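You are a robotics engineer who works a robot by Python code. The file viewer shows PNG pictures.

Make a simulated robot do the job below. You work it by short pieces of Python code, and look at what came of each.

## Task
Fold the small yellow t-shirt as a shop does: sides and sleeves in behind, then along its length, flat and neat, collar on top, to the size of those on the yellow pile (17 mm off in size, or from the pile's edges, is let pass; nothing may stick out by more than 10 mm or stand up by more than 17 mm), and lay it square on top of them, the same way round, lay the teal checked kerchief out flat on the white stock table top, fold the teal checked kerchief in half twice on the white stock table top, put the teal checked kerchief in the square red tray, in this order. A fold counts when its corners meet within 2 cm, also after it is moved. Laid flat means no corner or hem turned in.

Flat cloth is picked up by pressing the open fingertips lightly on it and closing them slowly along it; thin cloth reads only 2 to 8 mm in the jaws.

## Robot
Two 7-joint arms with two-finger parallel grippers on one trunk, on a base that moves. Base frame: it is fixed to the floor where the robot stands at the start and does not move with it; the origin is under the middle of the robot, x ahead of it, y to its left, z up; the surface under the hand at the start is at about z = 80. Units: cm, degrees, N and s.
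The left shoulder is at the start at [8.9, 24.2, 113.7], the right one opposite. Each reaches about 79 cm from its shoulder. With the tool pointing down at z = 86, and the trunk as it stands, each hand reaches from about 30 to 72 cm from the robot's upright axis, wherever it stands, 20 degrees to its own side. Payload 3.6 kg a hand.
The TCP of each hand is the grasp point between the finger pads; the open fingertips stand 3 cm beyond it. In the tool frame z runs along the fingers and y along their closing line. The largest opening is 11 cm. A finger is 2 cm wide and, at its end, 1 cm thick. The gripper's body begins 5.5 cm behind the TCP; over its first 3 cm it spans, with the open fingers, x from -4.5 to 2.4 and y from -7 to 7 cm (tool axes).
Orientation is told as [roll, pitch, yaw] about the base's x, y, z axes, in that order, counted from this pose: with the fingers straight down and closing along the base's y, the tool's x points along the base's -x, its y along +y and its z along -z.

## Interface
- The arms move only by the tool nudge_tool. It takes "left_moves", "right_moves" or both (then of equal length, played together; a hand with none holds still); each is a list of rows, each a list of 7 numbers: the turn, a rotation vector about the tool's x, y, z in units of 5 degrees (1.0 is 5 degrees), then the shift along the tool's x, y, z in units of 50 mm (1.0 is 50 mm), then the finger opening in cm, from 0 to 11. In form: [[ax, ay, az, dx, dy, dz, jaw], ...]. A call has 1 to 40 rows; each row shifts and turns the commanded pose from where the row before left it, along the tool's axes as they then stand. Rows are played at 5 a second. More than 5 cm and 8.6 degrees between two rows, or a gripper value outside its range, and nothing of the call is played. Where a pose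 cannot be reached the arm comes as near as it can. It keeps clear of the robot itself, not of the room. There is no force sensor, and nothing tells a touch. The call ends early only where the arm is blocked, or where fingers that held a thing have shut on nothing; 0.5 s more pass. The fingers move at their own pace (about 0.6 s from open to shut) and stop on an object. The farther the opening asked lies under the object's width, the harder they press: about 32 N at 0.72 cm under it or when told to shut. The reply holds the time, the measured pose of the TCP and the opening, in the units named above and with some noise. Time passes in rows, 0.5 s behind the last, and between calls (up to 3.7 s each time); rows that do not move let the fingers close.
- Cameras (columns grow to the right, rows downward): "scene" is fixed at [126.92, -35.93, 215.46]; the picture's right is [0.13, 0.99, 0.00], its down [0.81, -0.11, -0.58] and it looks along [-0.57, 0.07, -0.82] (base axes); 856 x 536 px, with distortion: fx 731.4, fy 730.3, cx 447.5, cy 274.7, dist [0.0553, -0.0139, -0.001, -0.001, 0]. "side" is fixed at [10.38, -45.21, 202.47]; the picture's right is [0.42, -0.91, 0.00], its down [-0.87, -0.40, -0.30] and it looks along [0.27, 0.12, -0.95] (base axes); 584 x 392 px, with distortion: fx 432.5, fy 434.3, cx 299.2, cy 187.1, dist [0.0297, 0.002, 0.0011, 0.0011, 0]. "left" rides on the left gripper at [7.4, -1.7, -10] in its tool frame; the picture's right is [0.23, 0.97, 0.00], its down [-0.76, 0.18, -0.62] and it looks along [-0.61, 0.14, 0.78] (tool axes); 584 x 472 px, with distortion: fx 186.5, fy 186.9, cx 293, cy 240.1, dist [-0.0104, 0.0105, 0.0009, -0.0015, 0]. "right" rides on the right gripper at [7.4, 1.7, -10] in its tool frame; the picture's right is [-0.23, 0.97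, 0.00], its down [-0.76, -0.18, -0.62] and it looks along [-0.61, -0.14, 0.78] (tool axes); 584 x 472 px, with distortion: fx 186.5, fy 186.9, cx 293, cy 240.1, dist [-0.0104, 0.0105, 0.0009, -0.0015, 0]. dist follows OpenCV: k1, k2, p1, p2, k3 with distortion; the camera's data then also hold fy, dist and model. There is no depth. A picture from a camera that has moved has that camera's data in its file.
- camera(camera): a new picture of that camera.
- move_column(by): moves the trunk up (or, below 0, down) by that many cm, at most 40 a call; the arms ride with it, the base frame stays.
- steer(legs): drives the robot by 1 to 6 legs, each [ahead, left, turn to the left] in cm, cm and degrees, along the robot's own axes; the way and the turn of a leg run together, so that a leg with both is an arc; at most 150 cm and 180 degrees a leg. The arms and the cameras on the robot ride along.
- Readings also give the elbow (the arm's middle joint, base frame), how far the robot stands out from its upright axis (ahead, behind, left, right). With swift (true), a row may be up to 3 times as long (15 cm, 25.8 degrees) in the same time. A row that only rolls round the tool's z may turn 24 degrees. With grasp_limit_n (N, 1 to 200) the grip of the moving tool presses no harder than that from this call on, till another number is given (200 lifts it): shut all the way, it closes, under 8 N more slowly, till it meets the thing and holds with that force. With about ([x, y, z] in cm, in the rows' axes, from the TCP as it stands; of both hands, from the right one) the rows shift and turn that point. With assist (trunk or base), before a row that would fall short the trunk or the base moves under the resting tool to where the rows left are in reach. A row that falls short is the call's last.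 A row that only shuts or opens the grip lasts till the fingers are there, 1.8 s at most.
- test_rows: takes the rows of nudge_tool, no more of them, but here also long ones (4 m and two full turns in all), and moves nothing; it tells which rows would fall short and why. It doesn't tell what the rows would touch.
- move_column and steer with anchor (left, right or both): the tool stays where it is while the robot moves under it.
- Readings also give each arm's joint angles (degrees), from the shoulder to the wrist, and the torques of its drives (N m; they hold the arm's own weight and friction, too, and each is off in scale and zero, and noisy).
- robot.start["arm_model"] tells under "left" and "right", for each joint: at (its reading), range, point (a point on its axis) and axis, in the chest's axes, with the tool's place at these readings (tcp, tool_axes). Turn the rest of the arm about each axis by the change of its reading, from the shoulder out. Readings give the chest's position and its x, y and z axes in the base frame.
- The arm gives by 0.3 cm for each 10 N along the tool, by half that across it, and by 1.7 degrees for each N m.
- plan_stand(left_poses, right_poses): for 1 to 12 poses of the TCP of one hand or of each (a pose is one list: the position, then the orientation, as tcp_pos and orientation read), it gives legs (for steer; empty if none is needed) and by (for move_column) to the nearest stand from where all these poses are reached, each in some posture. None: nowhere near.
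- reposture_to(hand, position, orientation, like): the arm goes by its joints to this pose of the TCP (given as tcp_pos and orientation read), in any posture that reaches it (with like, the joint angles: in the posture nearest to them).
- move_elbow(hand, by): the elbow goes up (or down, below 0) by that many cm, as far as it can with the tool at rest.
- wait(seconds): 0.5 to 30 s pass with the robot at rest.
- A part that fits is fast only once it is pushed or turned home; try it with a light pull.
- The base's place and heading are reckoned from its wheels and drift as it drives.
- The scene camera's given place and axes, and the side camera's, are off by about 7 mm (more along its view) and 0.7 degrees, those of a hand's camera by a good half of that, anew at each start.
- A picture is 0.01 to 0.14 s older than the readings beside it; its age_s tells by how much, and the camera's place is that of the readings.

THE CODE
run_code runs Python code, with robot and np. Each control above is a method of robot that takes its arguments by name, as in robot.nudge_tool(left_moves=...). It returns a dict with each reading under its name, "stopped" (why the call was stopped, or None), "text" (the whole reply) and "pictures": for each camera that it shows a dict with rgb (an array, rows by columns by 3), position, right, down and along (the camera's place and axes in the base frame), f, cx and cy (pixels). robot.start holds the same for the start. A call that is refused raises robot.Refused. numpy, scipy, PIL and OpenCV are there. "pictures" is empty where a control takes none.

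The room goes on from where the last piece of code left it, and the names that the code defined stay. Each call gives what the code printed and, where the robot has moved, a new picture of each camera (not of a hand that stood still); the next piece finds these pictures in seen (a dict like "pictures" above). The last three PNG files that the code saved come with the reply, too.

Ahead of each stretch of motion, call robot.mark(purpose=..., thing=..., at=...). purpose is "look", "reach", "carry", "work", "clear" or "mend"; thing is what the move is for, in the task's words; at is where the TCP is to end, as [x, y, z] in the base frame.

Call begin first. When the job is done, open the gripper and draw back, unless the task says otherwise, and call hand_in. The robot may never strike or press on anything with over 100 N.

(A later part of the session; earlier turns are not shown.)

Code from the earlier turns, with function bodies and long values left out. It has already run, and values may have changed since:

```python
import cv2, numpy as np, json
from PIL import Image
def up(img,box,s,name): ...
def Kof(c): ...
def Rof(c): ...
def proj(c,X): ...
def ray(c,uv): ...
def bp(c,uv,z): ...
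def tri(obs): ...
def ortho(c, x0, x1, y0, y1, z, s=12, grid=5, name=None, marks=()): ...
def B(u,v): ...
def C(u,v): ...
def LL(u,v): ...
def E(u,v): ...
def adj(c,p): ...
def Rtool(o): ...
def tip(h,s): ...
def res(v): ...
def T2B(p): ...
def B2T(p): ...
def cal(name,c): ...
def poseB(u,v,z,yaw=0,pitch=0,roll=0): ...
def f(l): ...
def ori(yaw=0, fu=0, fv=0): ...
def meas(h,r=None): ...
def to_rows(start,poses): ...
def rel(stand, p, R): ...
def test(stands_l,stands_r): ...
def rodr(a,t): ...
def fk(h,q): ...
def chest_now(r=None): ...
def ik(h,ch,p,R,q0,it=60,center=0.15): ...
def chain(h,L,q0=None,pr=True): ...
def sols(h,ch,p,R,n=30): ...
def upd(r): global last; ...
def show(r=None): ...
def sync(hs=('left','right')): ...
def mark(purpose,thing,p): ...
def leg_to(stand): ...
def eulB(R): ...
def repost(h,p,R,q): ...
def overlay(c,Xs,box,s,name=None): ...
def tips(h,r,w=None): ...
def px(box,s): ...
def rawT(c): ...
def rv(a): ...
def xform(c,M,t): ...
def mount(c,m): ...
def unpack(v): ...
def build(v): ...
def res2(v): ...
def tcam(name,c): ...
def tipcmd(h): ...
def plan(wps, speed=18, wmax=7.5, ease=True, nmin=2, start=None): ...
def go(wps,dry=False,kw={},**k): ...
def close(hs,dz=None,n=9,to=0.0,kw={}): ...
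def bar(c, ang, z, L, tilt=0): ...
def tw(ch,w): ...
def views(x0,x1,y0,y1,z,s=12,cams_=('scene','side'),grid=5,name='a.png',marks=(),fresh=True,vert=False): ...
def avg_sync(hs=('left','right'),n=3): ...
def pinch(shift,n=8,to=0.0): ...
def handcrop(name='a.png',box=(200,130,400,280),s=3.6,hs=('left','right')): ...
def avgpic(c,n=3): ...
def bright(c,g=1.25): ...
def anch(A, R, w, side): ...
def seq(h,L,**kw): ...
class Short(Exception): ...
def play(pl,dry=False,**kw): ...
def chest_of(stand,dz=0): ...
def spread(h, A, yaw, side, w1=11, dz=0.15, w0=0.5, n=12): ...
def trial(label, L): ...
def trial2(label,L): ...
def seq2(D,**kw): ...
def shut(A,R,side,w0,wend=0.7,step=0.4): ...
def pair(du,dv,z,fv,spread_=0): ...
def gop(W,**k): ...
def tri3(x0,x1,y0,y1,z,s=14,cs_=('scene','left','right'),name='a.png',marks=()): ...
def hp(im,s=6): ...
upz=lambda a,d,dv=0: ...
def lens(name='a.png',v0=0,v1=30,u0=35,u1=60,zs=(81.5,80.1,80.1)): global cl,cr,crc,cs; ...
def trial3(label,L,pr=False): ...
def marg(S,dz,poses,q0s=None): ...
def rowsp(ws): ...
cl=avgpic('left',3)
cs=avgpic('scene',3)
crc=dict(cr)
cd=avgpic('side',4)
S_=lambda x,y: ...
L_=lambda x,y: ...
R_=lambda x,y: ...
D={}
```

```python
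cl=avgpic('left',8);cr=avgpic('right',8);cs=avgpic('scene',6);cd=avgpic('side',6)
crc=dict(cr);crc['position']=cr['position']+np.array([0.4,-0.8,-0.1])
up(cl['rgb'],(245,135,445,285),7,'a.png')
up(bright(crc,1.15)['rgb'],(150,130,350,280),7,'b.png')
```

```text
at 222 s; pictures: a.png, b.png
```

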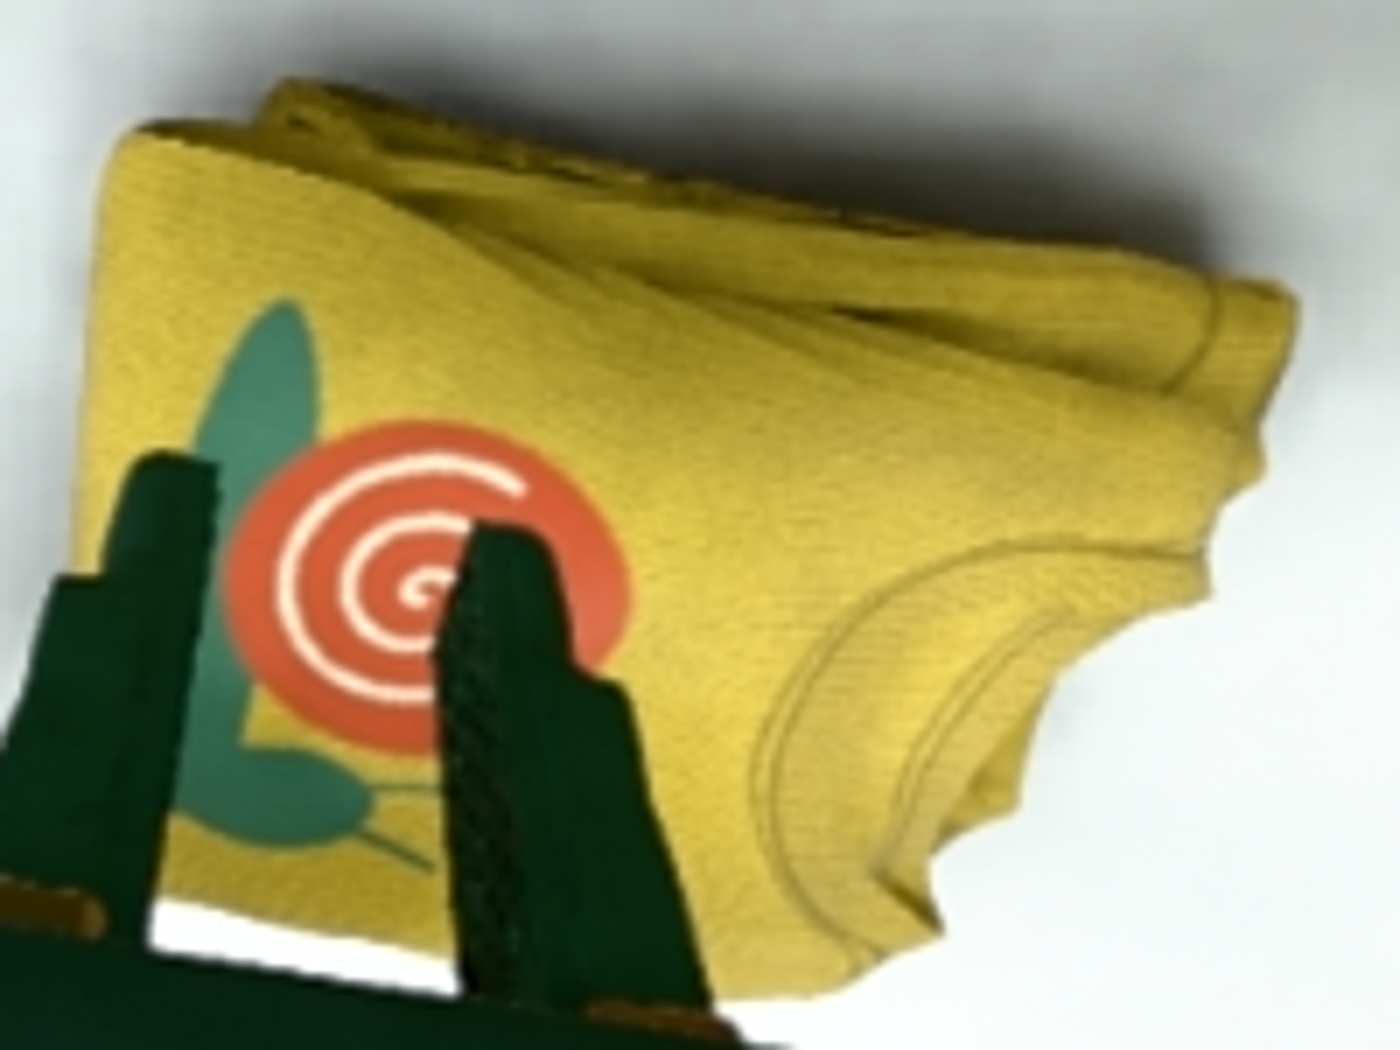

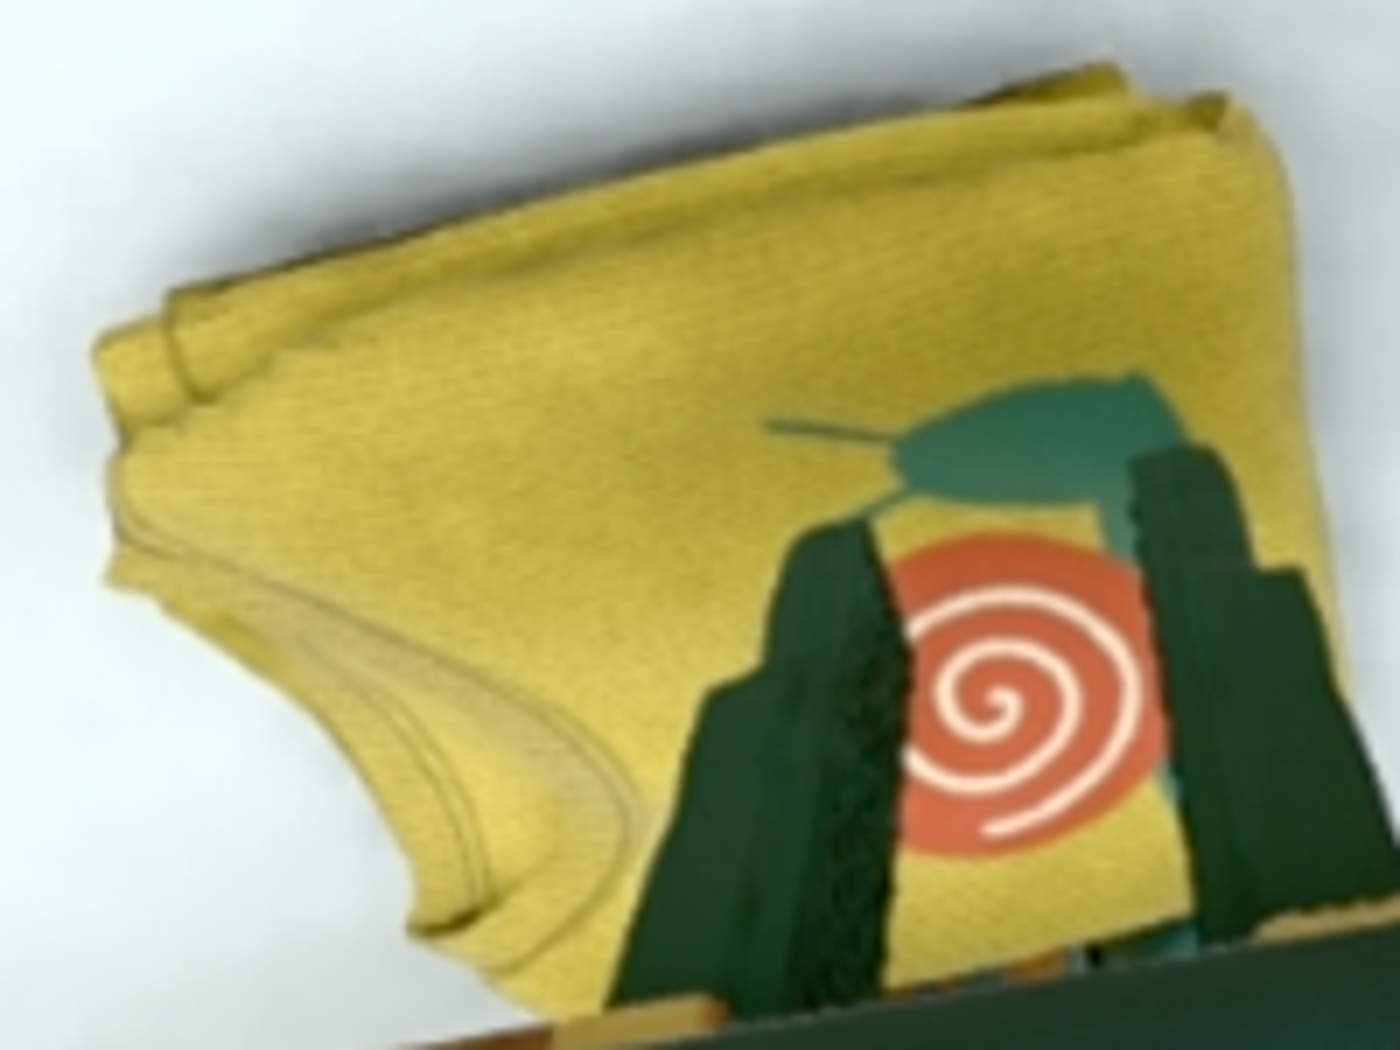

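```python
L_=lambda x,y:(245+x/7-.5,135+y/7-.5);R_=lambda x,y:(150+x/7-.5,130+y/7-.5);S_=lambda x,y:(365+x/10-.5,235+y/10-.5)
pts={'antenna':((432,867),(767,425),(458,637)),'spiral c':((425,597),(995,698),(437,372)),'spiral end':((522,492),(985,829),(520,258)),
'neck corner':((243,745),(1095,506),(265,490)),'head corner':((172,810),(1140,372),(180,555)),'far tip':((943,936),(105,582),(1070,778)),'near tip':((1212,598),(408,935),(1168,385)),'tail':((283,298),None,None),
'far hem':(None,(95,345),(935,912)),'near hem':((1295,290),None,(1115,185)),'pile far tip':((1018,805),None,(1178,785)),'pile near tip':((1266,470),None,(1250,405))}
for k,(l,r,s) in pts.items():
    o=[(c,f_(*p)) for c,f_,p in((cl,L_,l),(crc,R_,r),(cs,S_,s)) if p]
    if len(o)>1:
        X,e=tri(o);print(k,X.round(2),e, tri(o[:2])[0].round(2) if len(o)==3 else '')
# dense sweep
def sweep(cA,cB,u0,u1,v0,v1,zs,s=12,sg=1.0):
    sc=[]
    for z in zs:
        a=ortho(cA,u0,u1,v0,v1,z,s,0).astype(np.float32).mean(2);b=ortho(cB,u0,u1,v0,v1,z,s,0).astype(np.float32).mean(2)
        a-=cv2.GaussianBlur(a,(0,0),3);b-=cv2.GaussianBlur(b,(0,0),3)
        G=lambda x:cv2.GaussianBlur(x,(0,0),sg*s)
        sc.append(G(a*b)/np.sqrt(G(a*a)*G(b*b)+1e-3))
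    sc=np.array(sc);return np.array(zs)[sc.argmax(0)],sc.max(0)
Z,Q=sweep(cl,crc,33,55,-27,-1,np.arange(83,88.5,.1))
for i in range(12,Z.shape[0],18): print('%4.1f'%(55-i/12),' '.join('%4.1f'%Z[i,j] if Q[i,j]>.3 else '  . ' for j in range(12,Z.shape[1],18)))
print('    ',' '.join('%4.0f'%(-1-j/12) for j in range(12,Z.shape[1],18)))
```

```text
antenna [ 49.79 -16.28  86.15] [array([ 1.1, -0.4]), array([-1.2,  0.6]), array([-1.5,  0.1])] [ 49.85 -16.45  86.22]
spiral c [ 42.95 -18.47  85.68] [array([ 0.5, -0.5]), array([-1.5,  0.4]), array([-1.3,  0. ])] [ 43.   -18.61  85.74]
spiral end [ 39.96 -17.46  86.16] [array([ 0.9, -0.8]), array([-1.7,  0.4]), array([-1.6,  0. ])] [ 40.04 -17.66  86.26]
neck corner [ 47.09 -21.24  86.28] [array([ 0.8, -0.5]), array([-2.1,  0.3]), array([-1.8, -0.3])] [ 47.12 -21.43  86.38]
head corner [ 49.27 -22.44  86.4 ] [array([ 0.6, -0.2]), array([-1.9,  1.2]), array([-1.6,  0.1])] [ 49.35 -22.6   86.4 ]
far tip [49.71 -3.05 85.47] [array([ 1. , -0.4]), array([-1.2, -1.1]), array([-0.8, -0.4])] [49.64 -3.35 85.72]
near tip [39.34 -3.11 85.27] [array([ 1. , -1.1]), array([-1.6, -0.4]), array([-1.1, -0.3])] [39.38 -3.46 85.54]
far hem [53.13 -5.07 84.44] [array([0. , 1.4]), array([-0.4,  0.6])] 
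near hem [33.86 -5.19 84.53] [array([ 0.9, -0.2]), array([-0.3,  0.2])] 
pile far tip [47.64 -0.99 82.44] [array([ 0.9, -0. ]), array([-0.6,  0.3])] 
pile near tip [37.69 -1.38 82.49] [array([ 1.6, -0.3]), array([-0.7,  0.5])] 
54.0   .    .    .    .    .    .    .    .    .  86.4 86.5 86.5 85.0   .    .    .    . 
52.5   .    .    .    .    .    .    .    .    .    .  86.4 86.5 85.7   .    .    .    . 
51.0 85.7 85.8 85.9   .    .    .    .    .    .    .    .    .    .    .    .    .    . 
49.5 85.7 85.7 85.9   .    .    .    .    .    .    .  86.2 86.2 86.6 86.6   .    .    . 
48.0 85.7 86.0 86.1 86.1 86.8   .    .    .    .    .    .  86.0 85.9   .    .    .    . 
46.5 83.0 83.0   .  85.0   .  86.8   .    .    .    .    .  85.9 85.8 85.8   .    .    . 
45.0 83.0 83.0   .  85.0 85.2 86.6   .    .    .    .    .  85.8 85.8 85.7   .    .    . 
43.5 83.0 83.3 84.8 85.0 85.2   .    .    .    .    .    .  85.8 85.8 85.7   .    .    . 
42.0 85.4 85.2 85.1 85.1   .    .    .    .    .    .    .  85.9 85.9 85.9   .    .    . 
40.5 85.5 85.4 84.9   .  85.7 85.7   .    .    .    .  85.2 86.0 85.9 85.9   .    .  84.4
39.0 85.5 85.6 84.9   .    .  85.7 86.7   .    .    .  85.2 86.0 85.9 85.9   .    .  83.0
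37.5   .    .    .    .    .    .    .    .    .    .    .    .    .    .    .    .    . 
36.0   .    .    .    .    .    .    .    .    .    .    .  85.3 85.3   .    .    .    . 
34.5   .    .    .    .  85.4   .    .    .    .  85.5   .    .  85.3   .  86.7   .    . 
       -2   -4   -5   -6   -8  -10  -11  -12  -14  -16  -17  -18  -20  -22  -23  -24  -26
at 222 s; pictures: none, as the robot has not moved
```

```python
mark('mend','small yellow t-shirt',[38.3,-24.3,86.8])
RL=ori(0,2,0);RR=ori(180,-2,0)
go({'left':[([38.0,-26.3,89.5],RL,1.5),([38.3,-27.5,85.5],RL,0.8),([38.3,-27.3,83.8],RL,0.8)],'right':[([50.3,-25.3,89.5],RR,1.5),([50.3,-26.5,85.6],RR,0.8),([50.3,-26.3,83.9],RR,0.8)]},speed=14)
go({'left':[([38.3,-24.7,83.8],)],'right':[([50.3,-23.7,83.9],)]},speed=4);show()
lens(v0=-28,v1=4,u0=31,u1=56,zs=(85,85,85))
up(cs['rgb'],(365,235,505,345),10,'b.png')
handcrop('c.png',box=(130,110,470,280),s=2.1)
```

```text
left tcp [ 38.22 -24.63  86.7 ] tip [ 38.32 -24.63  83.7 ] d [ 0.03  0.07 -0.1 ] dR [-0.1  0.2 -0. ] w 0.89 q [96.2, -5.4, -92.8, 92.0, 115.2, -106.2, 113.1] tq [12.37, 0.86, 7.96, 0.74, 0.17, -0.12, -0.13]
right tcp [ 50.45 -23.56  86.83] tip [ 50.35 -23.56  83.83] d [ 0.05  0.14 -0.07] dR [ 0.1 -0.  -0. ] w 0.96 q [87.0, 31.9, -77.4, 97.1, 118.8, -117.9, -58.6] tq [14.53, -0.16, 7.03, 1.06, -0.04, 0.06, 0.06]
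stand [ -3.2 -27.2] 18.2 chest [  4.4 -24.5 111.2] t 225.7
at 226 s; pictures: scene, right, left, side, a.png, b.png, c.png
```

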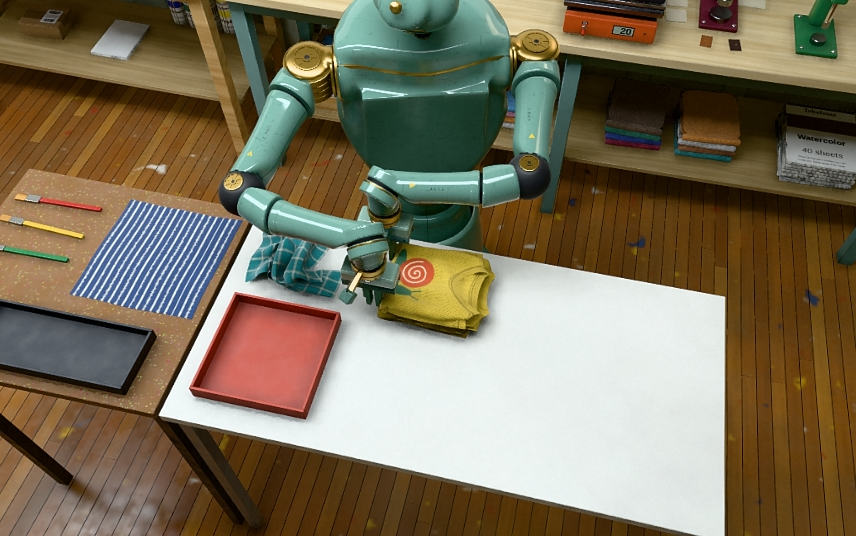

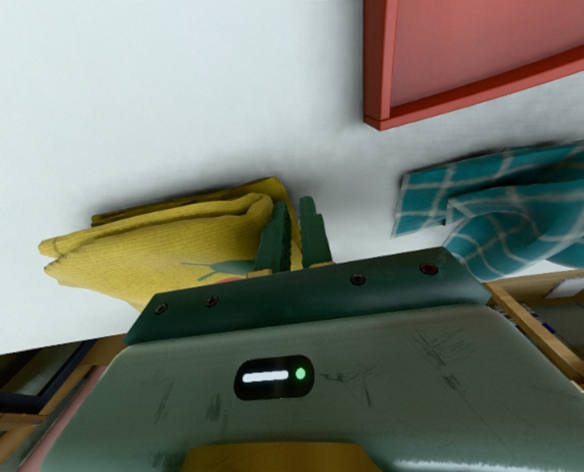

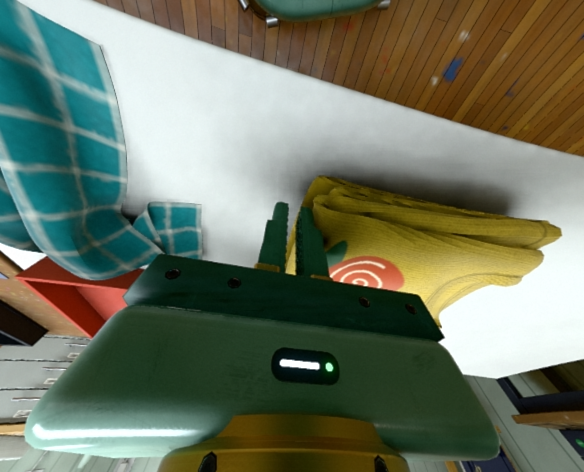

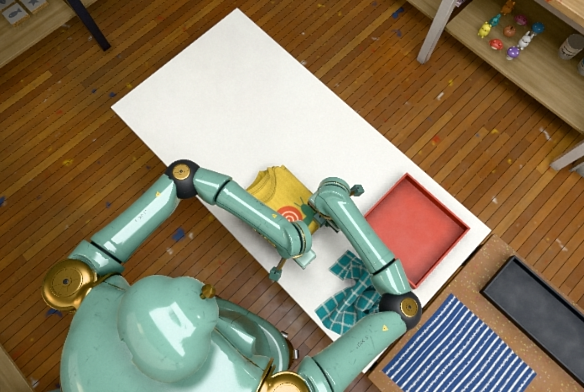

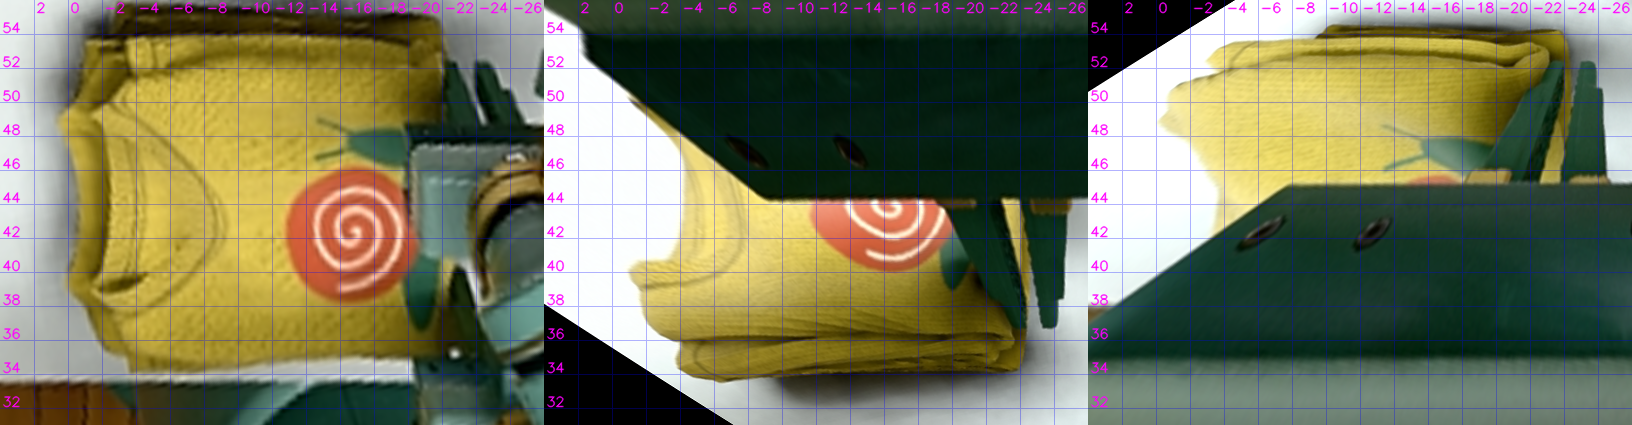

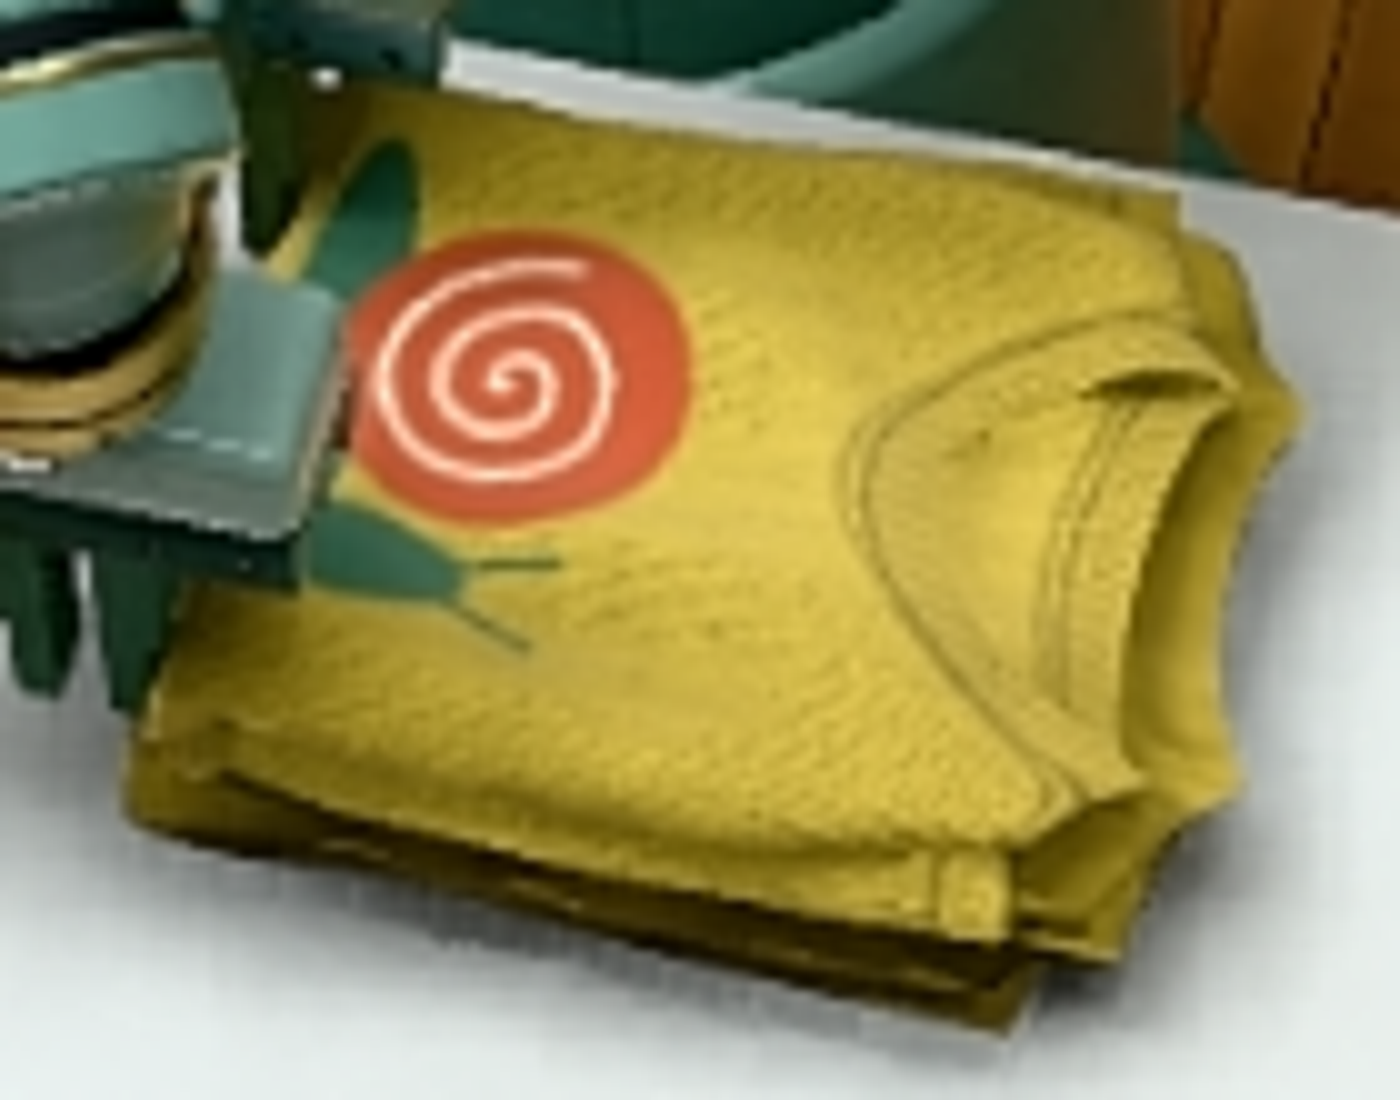

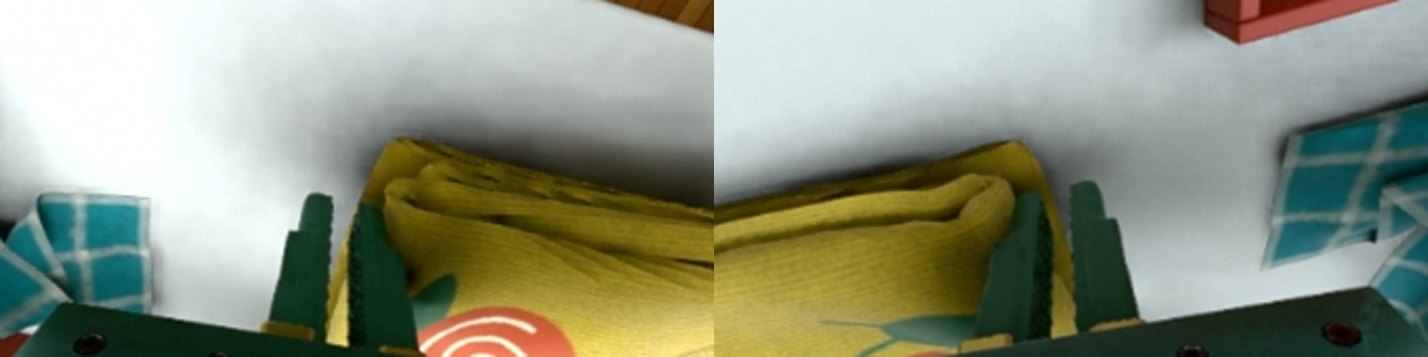

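```python
mark('mend','yellow pile',[42.7,3,85.6])
RLn=ori(-87.5);RRn=ori(92.5)
Wl=[([38.3,-25.6,85.5],RL,1),([38.5,-22,90.5],ori(-5),2),([40.5,-8,91.5],ori(-45),6),([42.7,2.6,89],RLn,9),([42.7,3.2,82.6],RLn,9)]
Wr=[([50.3,-24.6,85.5],RR,1),([50.3,-25.5,88.5],ori(178),2),([48,-26,89.5],ori(140),6),([43.8,-25.5,88.5],RRn,9),([43.8,-24.9,84.7],RRn,9)]
print(go({'left':Wl,'right':Wr},dry=True,speed=18))
go({'left':Wl,'right':Wr},speed=18);show()
lens(v0=-28,v1=4,u0=31,u1=56,zs=(85,84.5,84.5))
up(cl['rgb'],(150,90,450,290),4.6,'b.png');up(bright(crc,1.15)['rgb'],(150,90,450,290),4.6,'c.png')
```

```text
18 rows: every row is in reach
None
left tcp [42.77  3.25 85.47] tip [42.77  3.24 82.47] d [ 0.07  0.05 -0.13] dR [-0.1 -0.   0. ] w 8.88 q [72.2, 27.0, -58.3, 95.5, 114.8, -136.6, 2.4] tq [14.36, 1.11, 6.94, 3.2, -0.05, -0.01, 0.01]
right tcp [ 43.83 -24.71  87.7 ] tip [ 43.82 -24.72  84.7 ] d [ 0.03  0.19 -0.  ] dR [-0.1  0.2  0.1] w 8.91 q [102.8, 35.9, -97.4, 114.5, 117.9, -100.3, 35.4] tq [14.08, -0.1, 7.08, -0.11, -0.04, -0.1, 0.02]
stand [ -3.2 -27.2] 18.2 chest [  4.4 -24.4 111.1] t 229.8
at 230 s; pictures: scene, right, left, side, a.png, b.png, c.png
```

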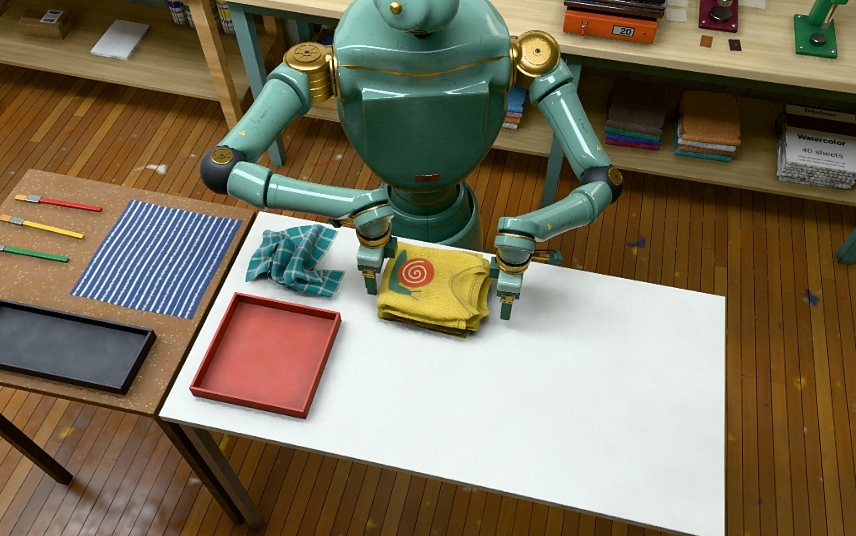

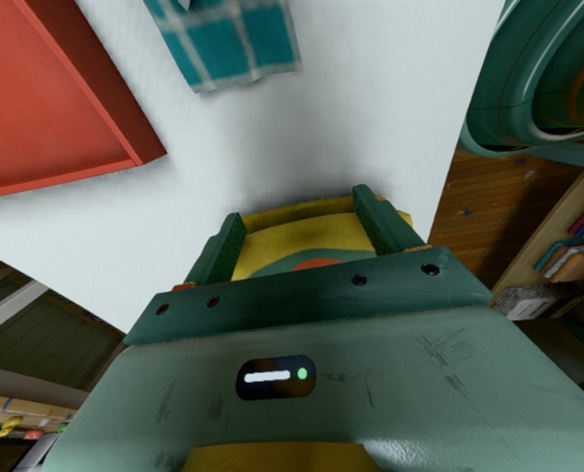

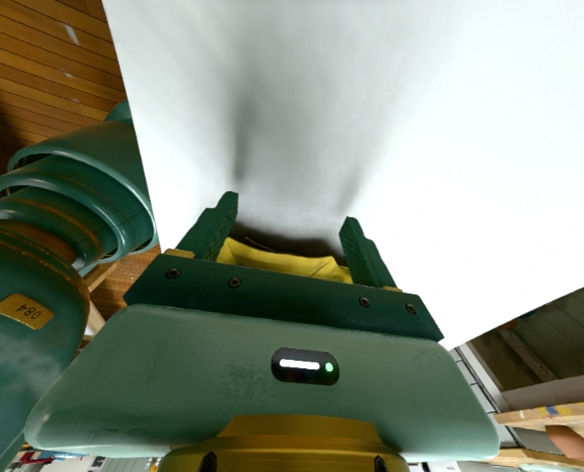

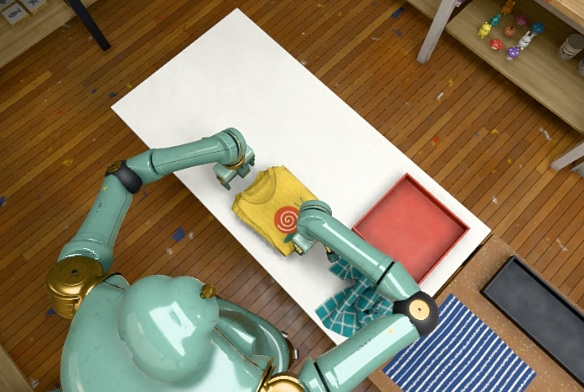

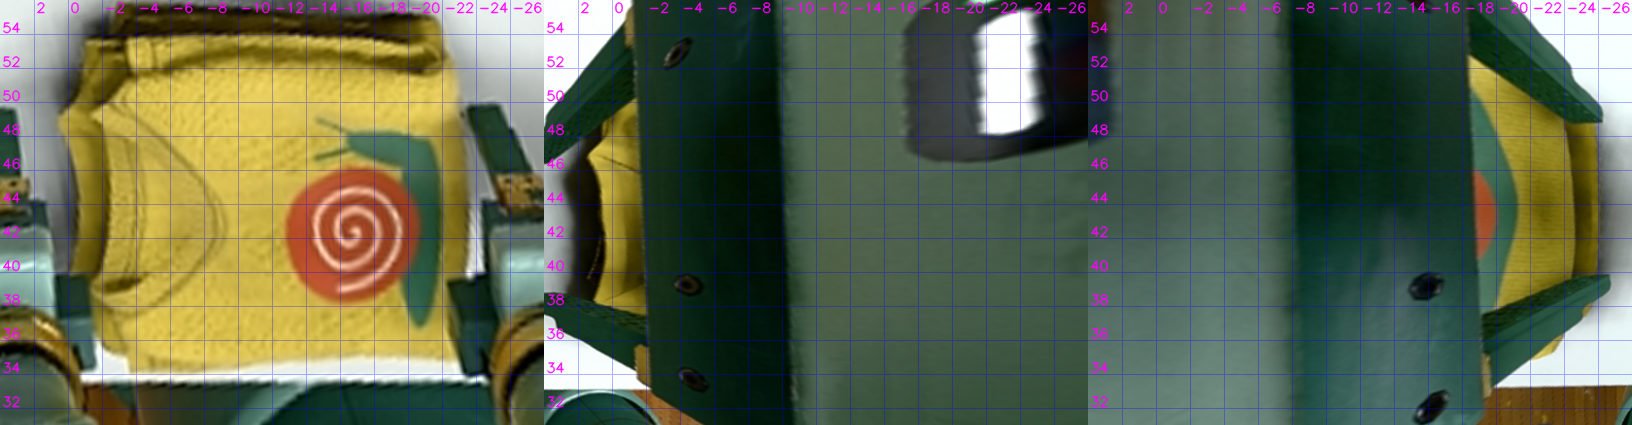

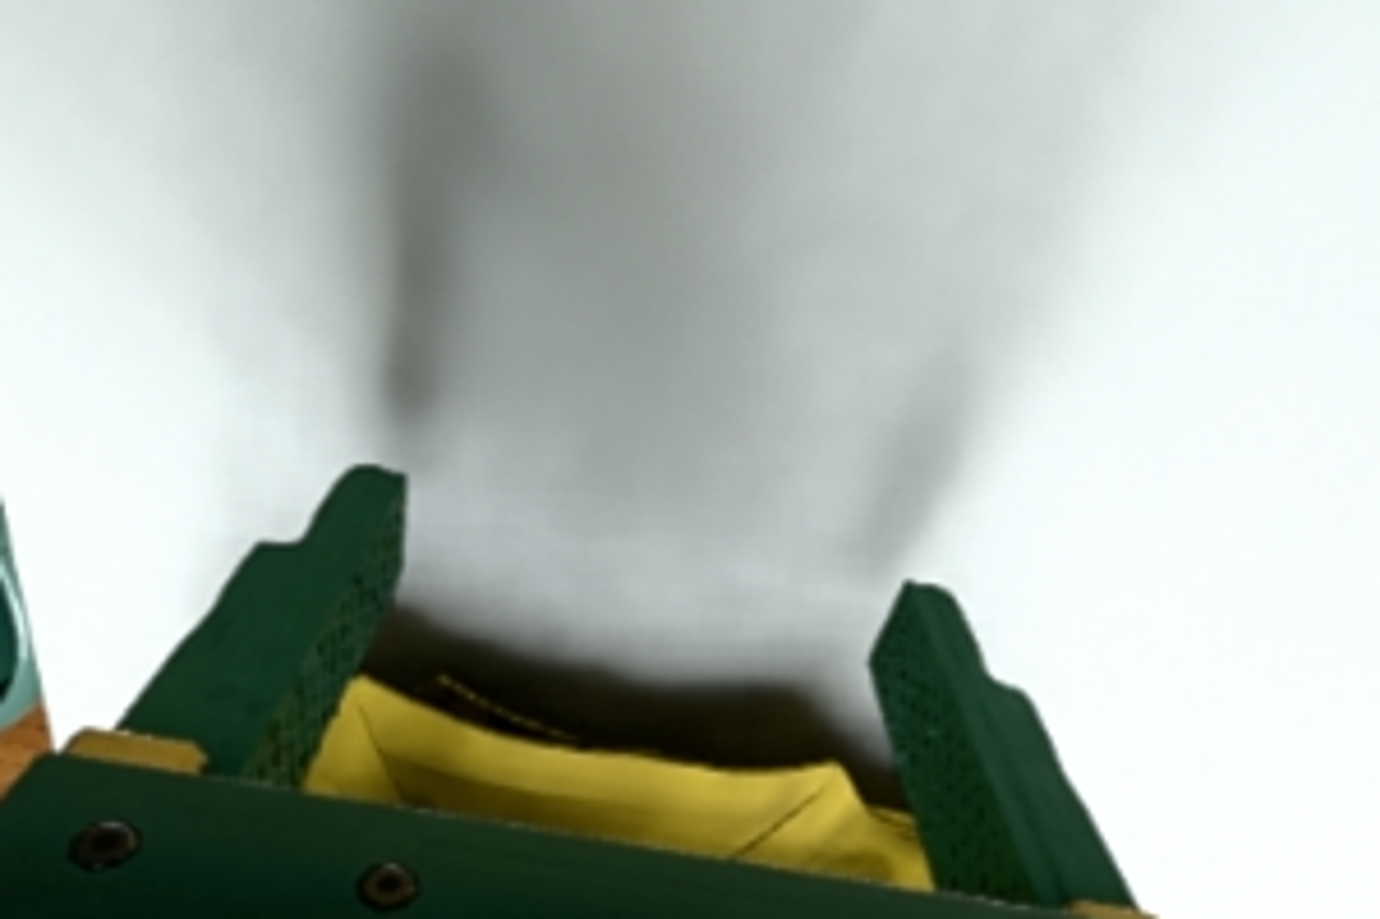

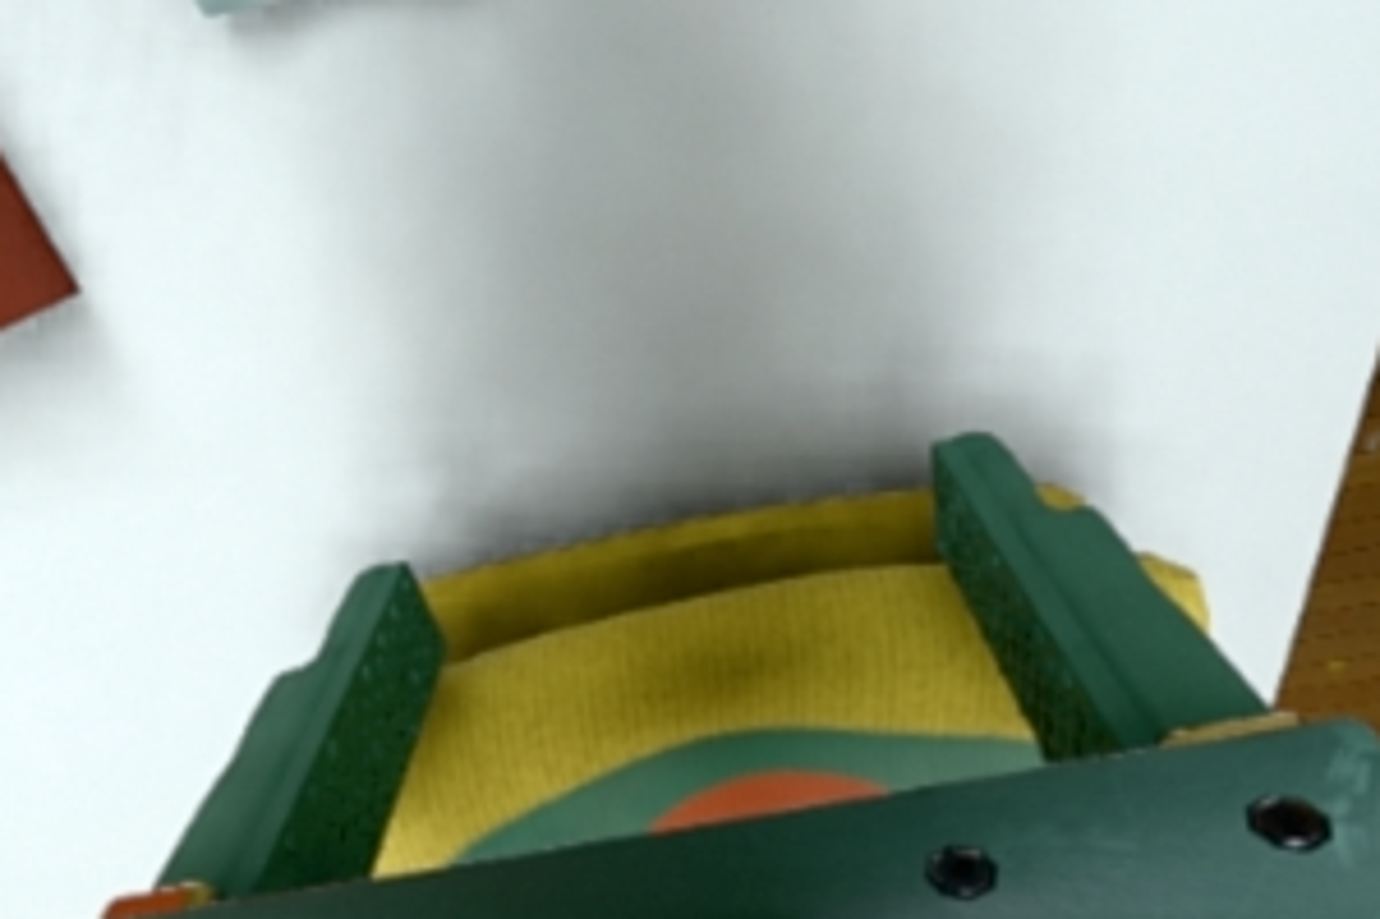

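```python
cs0=avgpic('scene',6);cd0=avgpic('side',6)
mark('mend','yellow pile',[42.7,0.7,85.6])
go({'left':[([42.7,0.7,82.6],)],'right':[([43.8,-23.8,84.7],)]},speed=4);show()
cs=avgpic('scene',6);cd=avgpic('side',6)
def two(a,b,box,s,name):
    Image.fromarray(np.vstack([np.array(Image.fromarray(x['rgb']).crop(box).resize(((box[2]-box[0])*s,(box[3]-box[1])*s),Image.BICUBIC)) for x in(a,b)])).save(name)
two(cs0,cs,(355,245,515,345),7,'a.png')
two(cd0,cd,(215,155,335,265),6,'b.png')
```

```text
left tcp [42.74  0.78 85.54] tip [42.75  0.78 82.54] d [ 0.04  0.08 -0.06] dR [ 0.  -0.1  0.1] w 8.88 q [72.3, 24.2, -59.6, 95.9, 114.8, -137.3, 6.0] tq [14.31, 0.4, 7.31, 3.45, 0.2, 0.21, -0.02]
right tcp [ 43.8  -23.64  87.65] tip [ 43.79 -23.65  84.65] d [-0.    0.16 -0.05] dR [-0.1  0.2  0.2] w 8.91 q [102.5, 33.8, -97.4, 112.7, 117.8, -100.1, 35.7] tq [13.64, -0.82, 6.99, -0.11, 0.02, 0.02, 0.03]
stand [ -3.2 -27.2] 18.2 chest [  4.4 -24.5 111.3] t 231.3
at 231 s; pictures: scene, right, left, side, a.png, b.png
```

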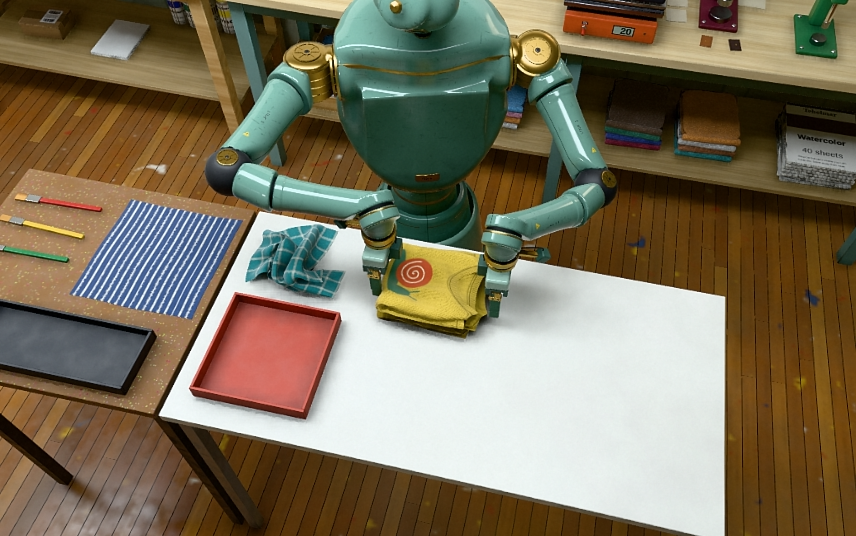

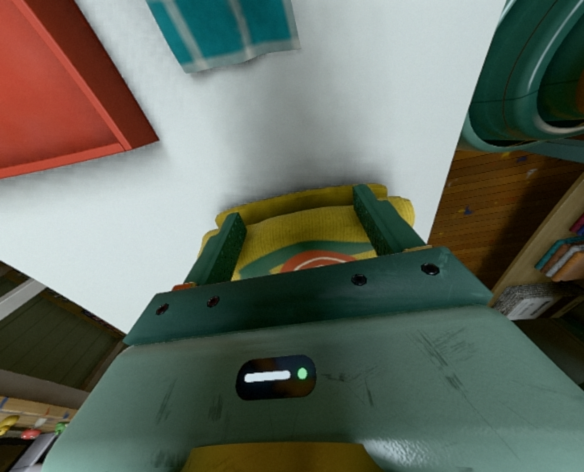

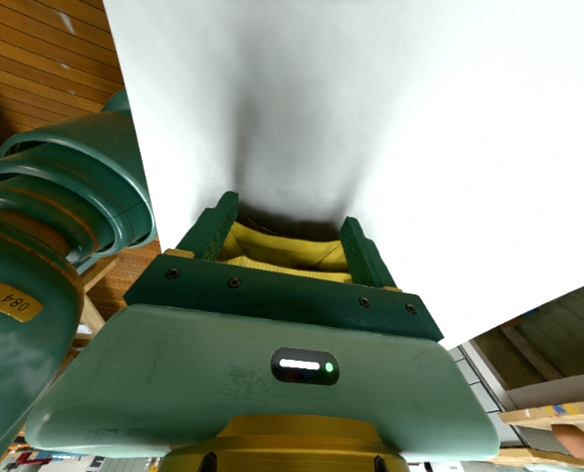

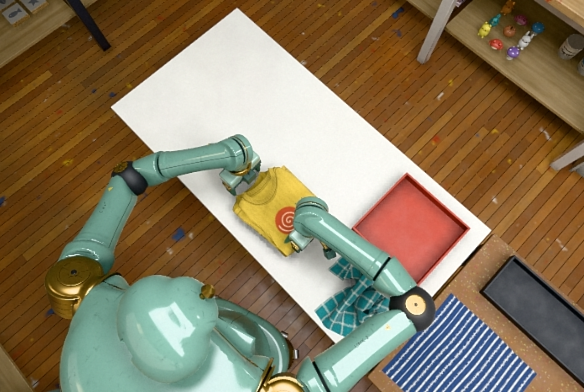

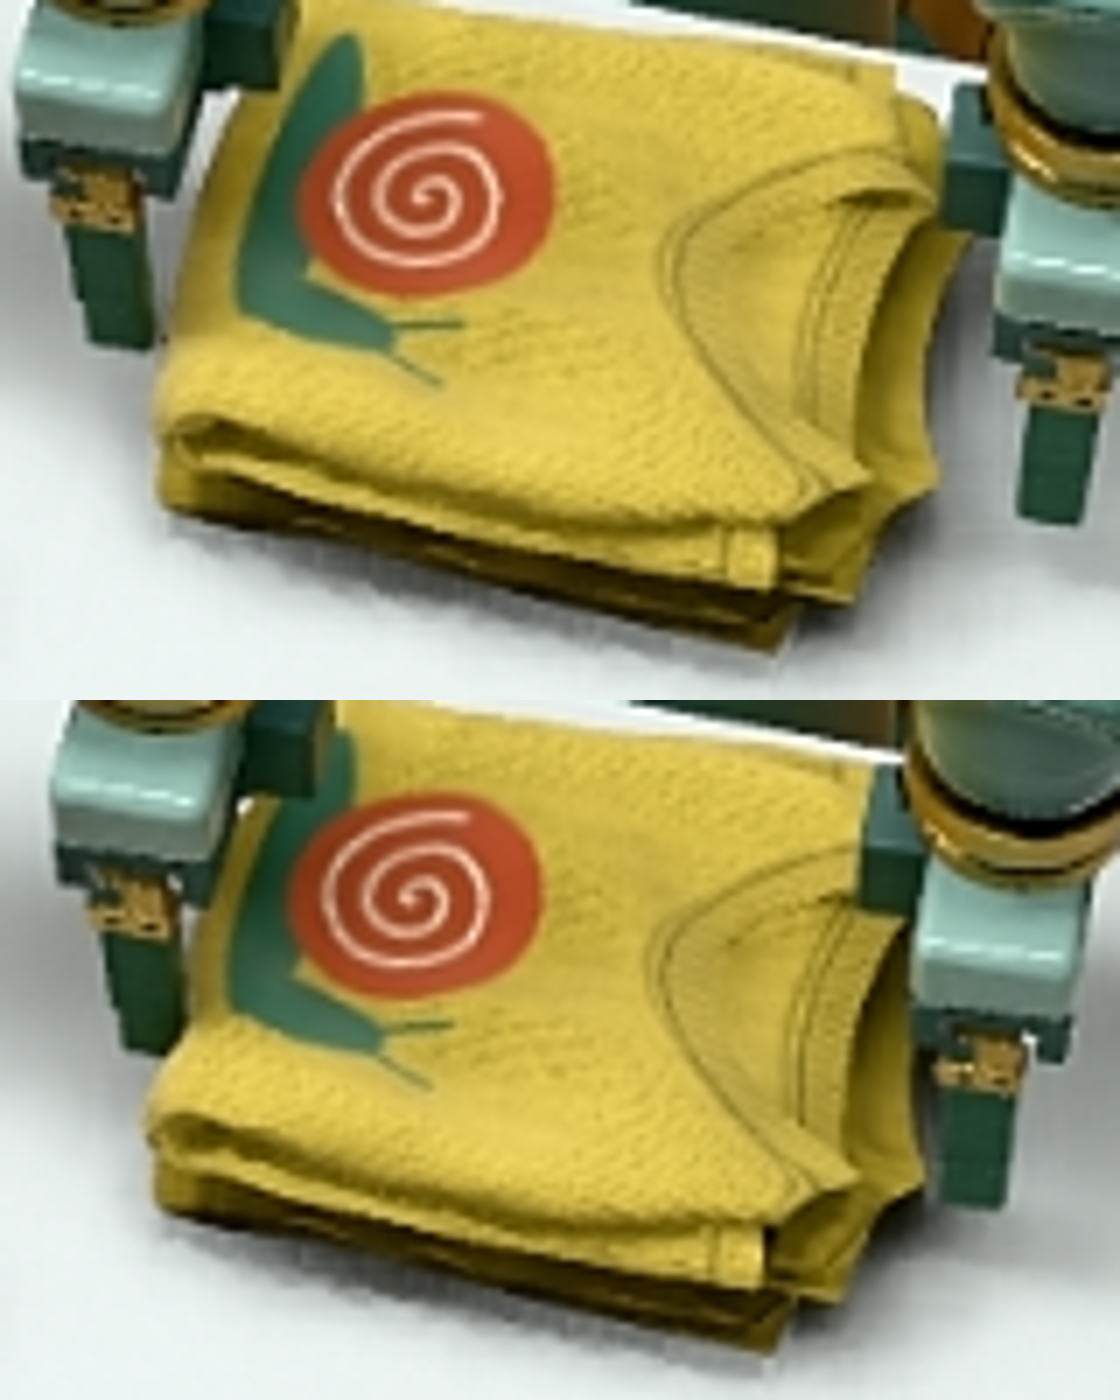

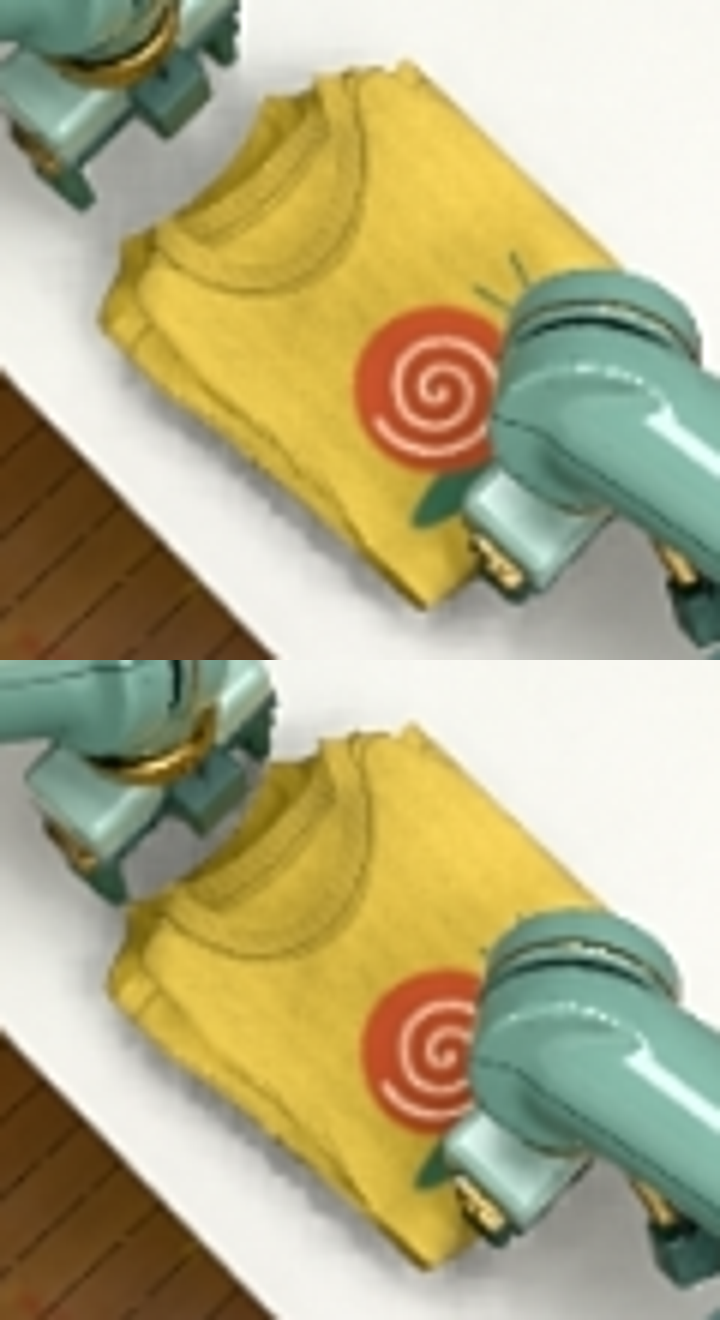

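```python
mark('mend','small yellow t-shirt',[44.3,-14.5,88.8])
RRp=ori(92.5,0,6)
go({'left':[([42.7,0.55,82.6],),([42.7,0.1,82.6],),([42.7,-0.05,82.6],),([42.7,-0.05,82.6],)],
    'right':[([43.8,-25.2,86.3],),([44,-23,88.8],),([44.3,-15.5,88.6],RRp),([44.3,-14.5,85.9],RRp)]},speed=11);show()
cs=avgpic('scene',4)
two(cs0,cs,(355,245,515,345),7,'a.png')
```

```text
left tcp [4.271e+01 7.000e-02 8.549e+01] tip [4.272e+01 7.000e-02 8.249e+01] d [ 0.01  0.12 -0.11] dR [-0.1 -0.1  0. ] w 8.88 q [72.8, 23.6, -60.3, 96.1, 115.0, -137.1, 7.1] tq [14.41, 0.65, 7.15, 3.38, 0.11, -0.06, -0.04]
right tcp [ 44.35 -14.62  88.86] tip [ 44.33 -14.31  85.88] d [ 0.05  0.19 -0.02] dR [-0.   0.3  0.1] w 8.91 q [100.8, 21.4, -92.7, 100.2, 116.4, -97.1, 34.3] tq [14.54, -0.34, 7.06, -0.02, -0.08, 0.11, 0.02]
stand [ -3.2 -27.2] 18.2 chest [  4.4 -24.4 111.2] t 233.7
at 234 s; pictures: scene, right, left, side, a.png
```

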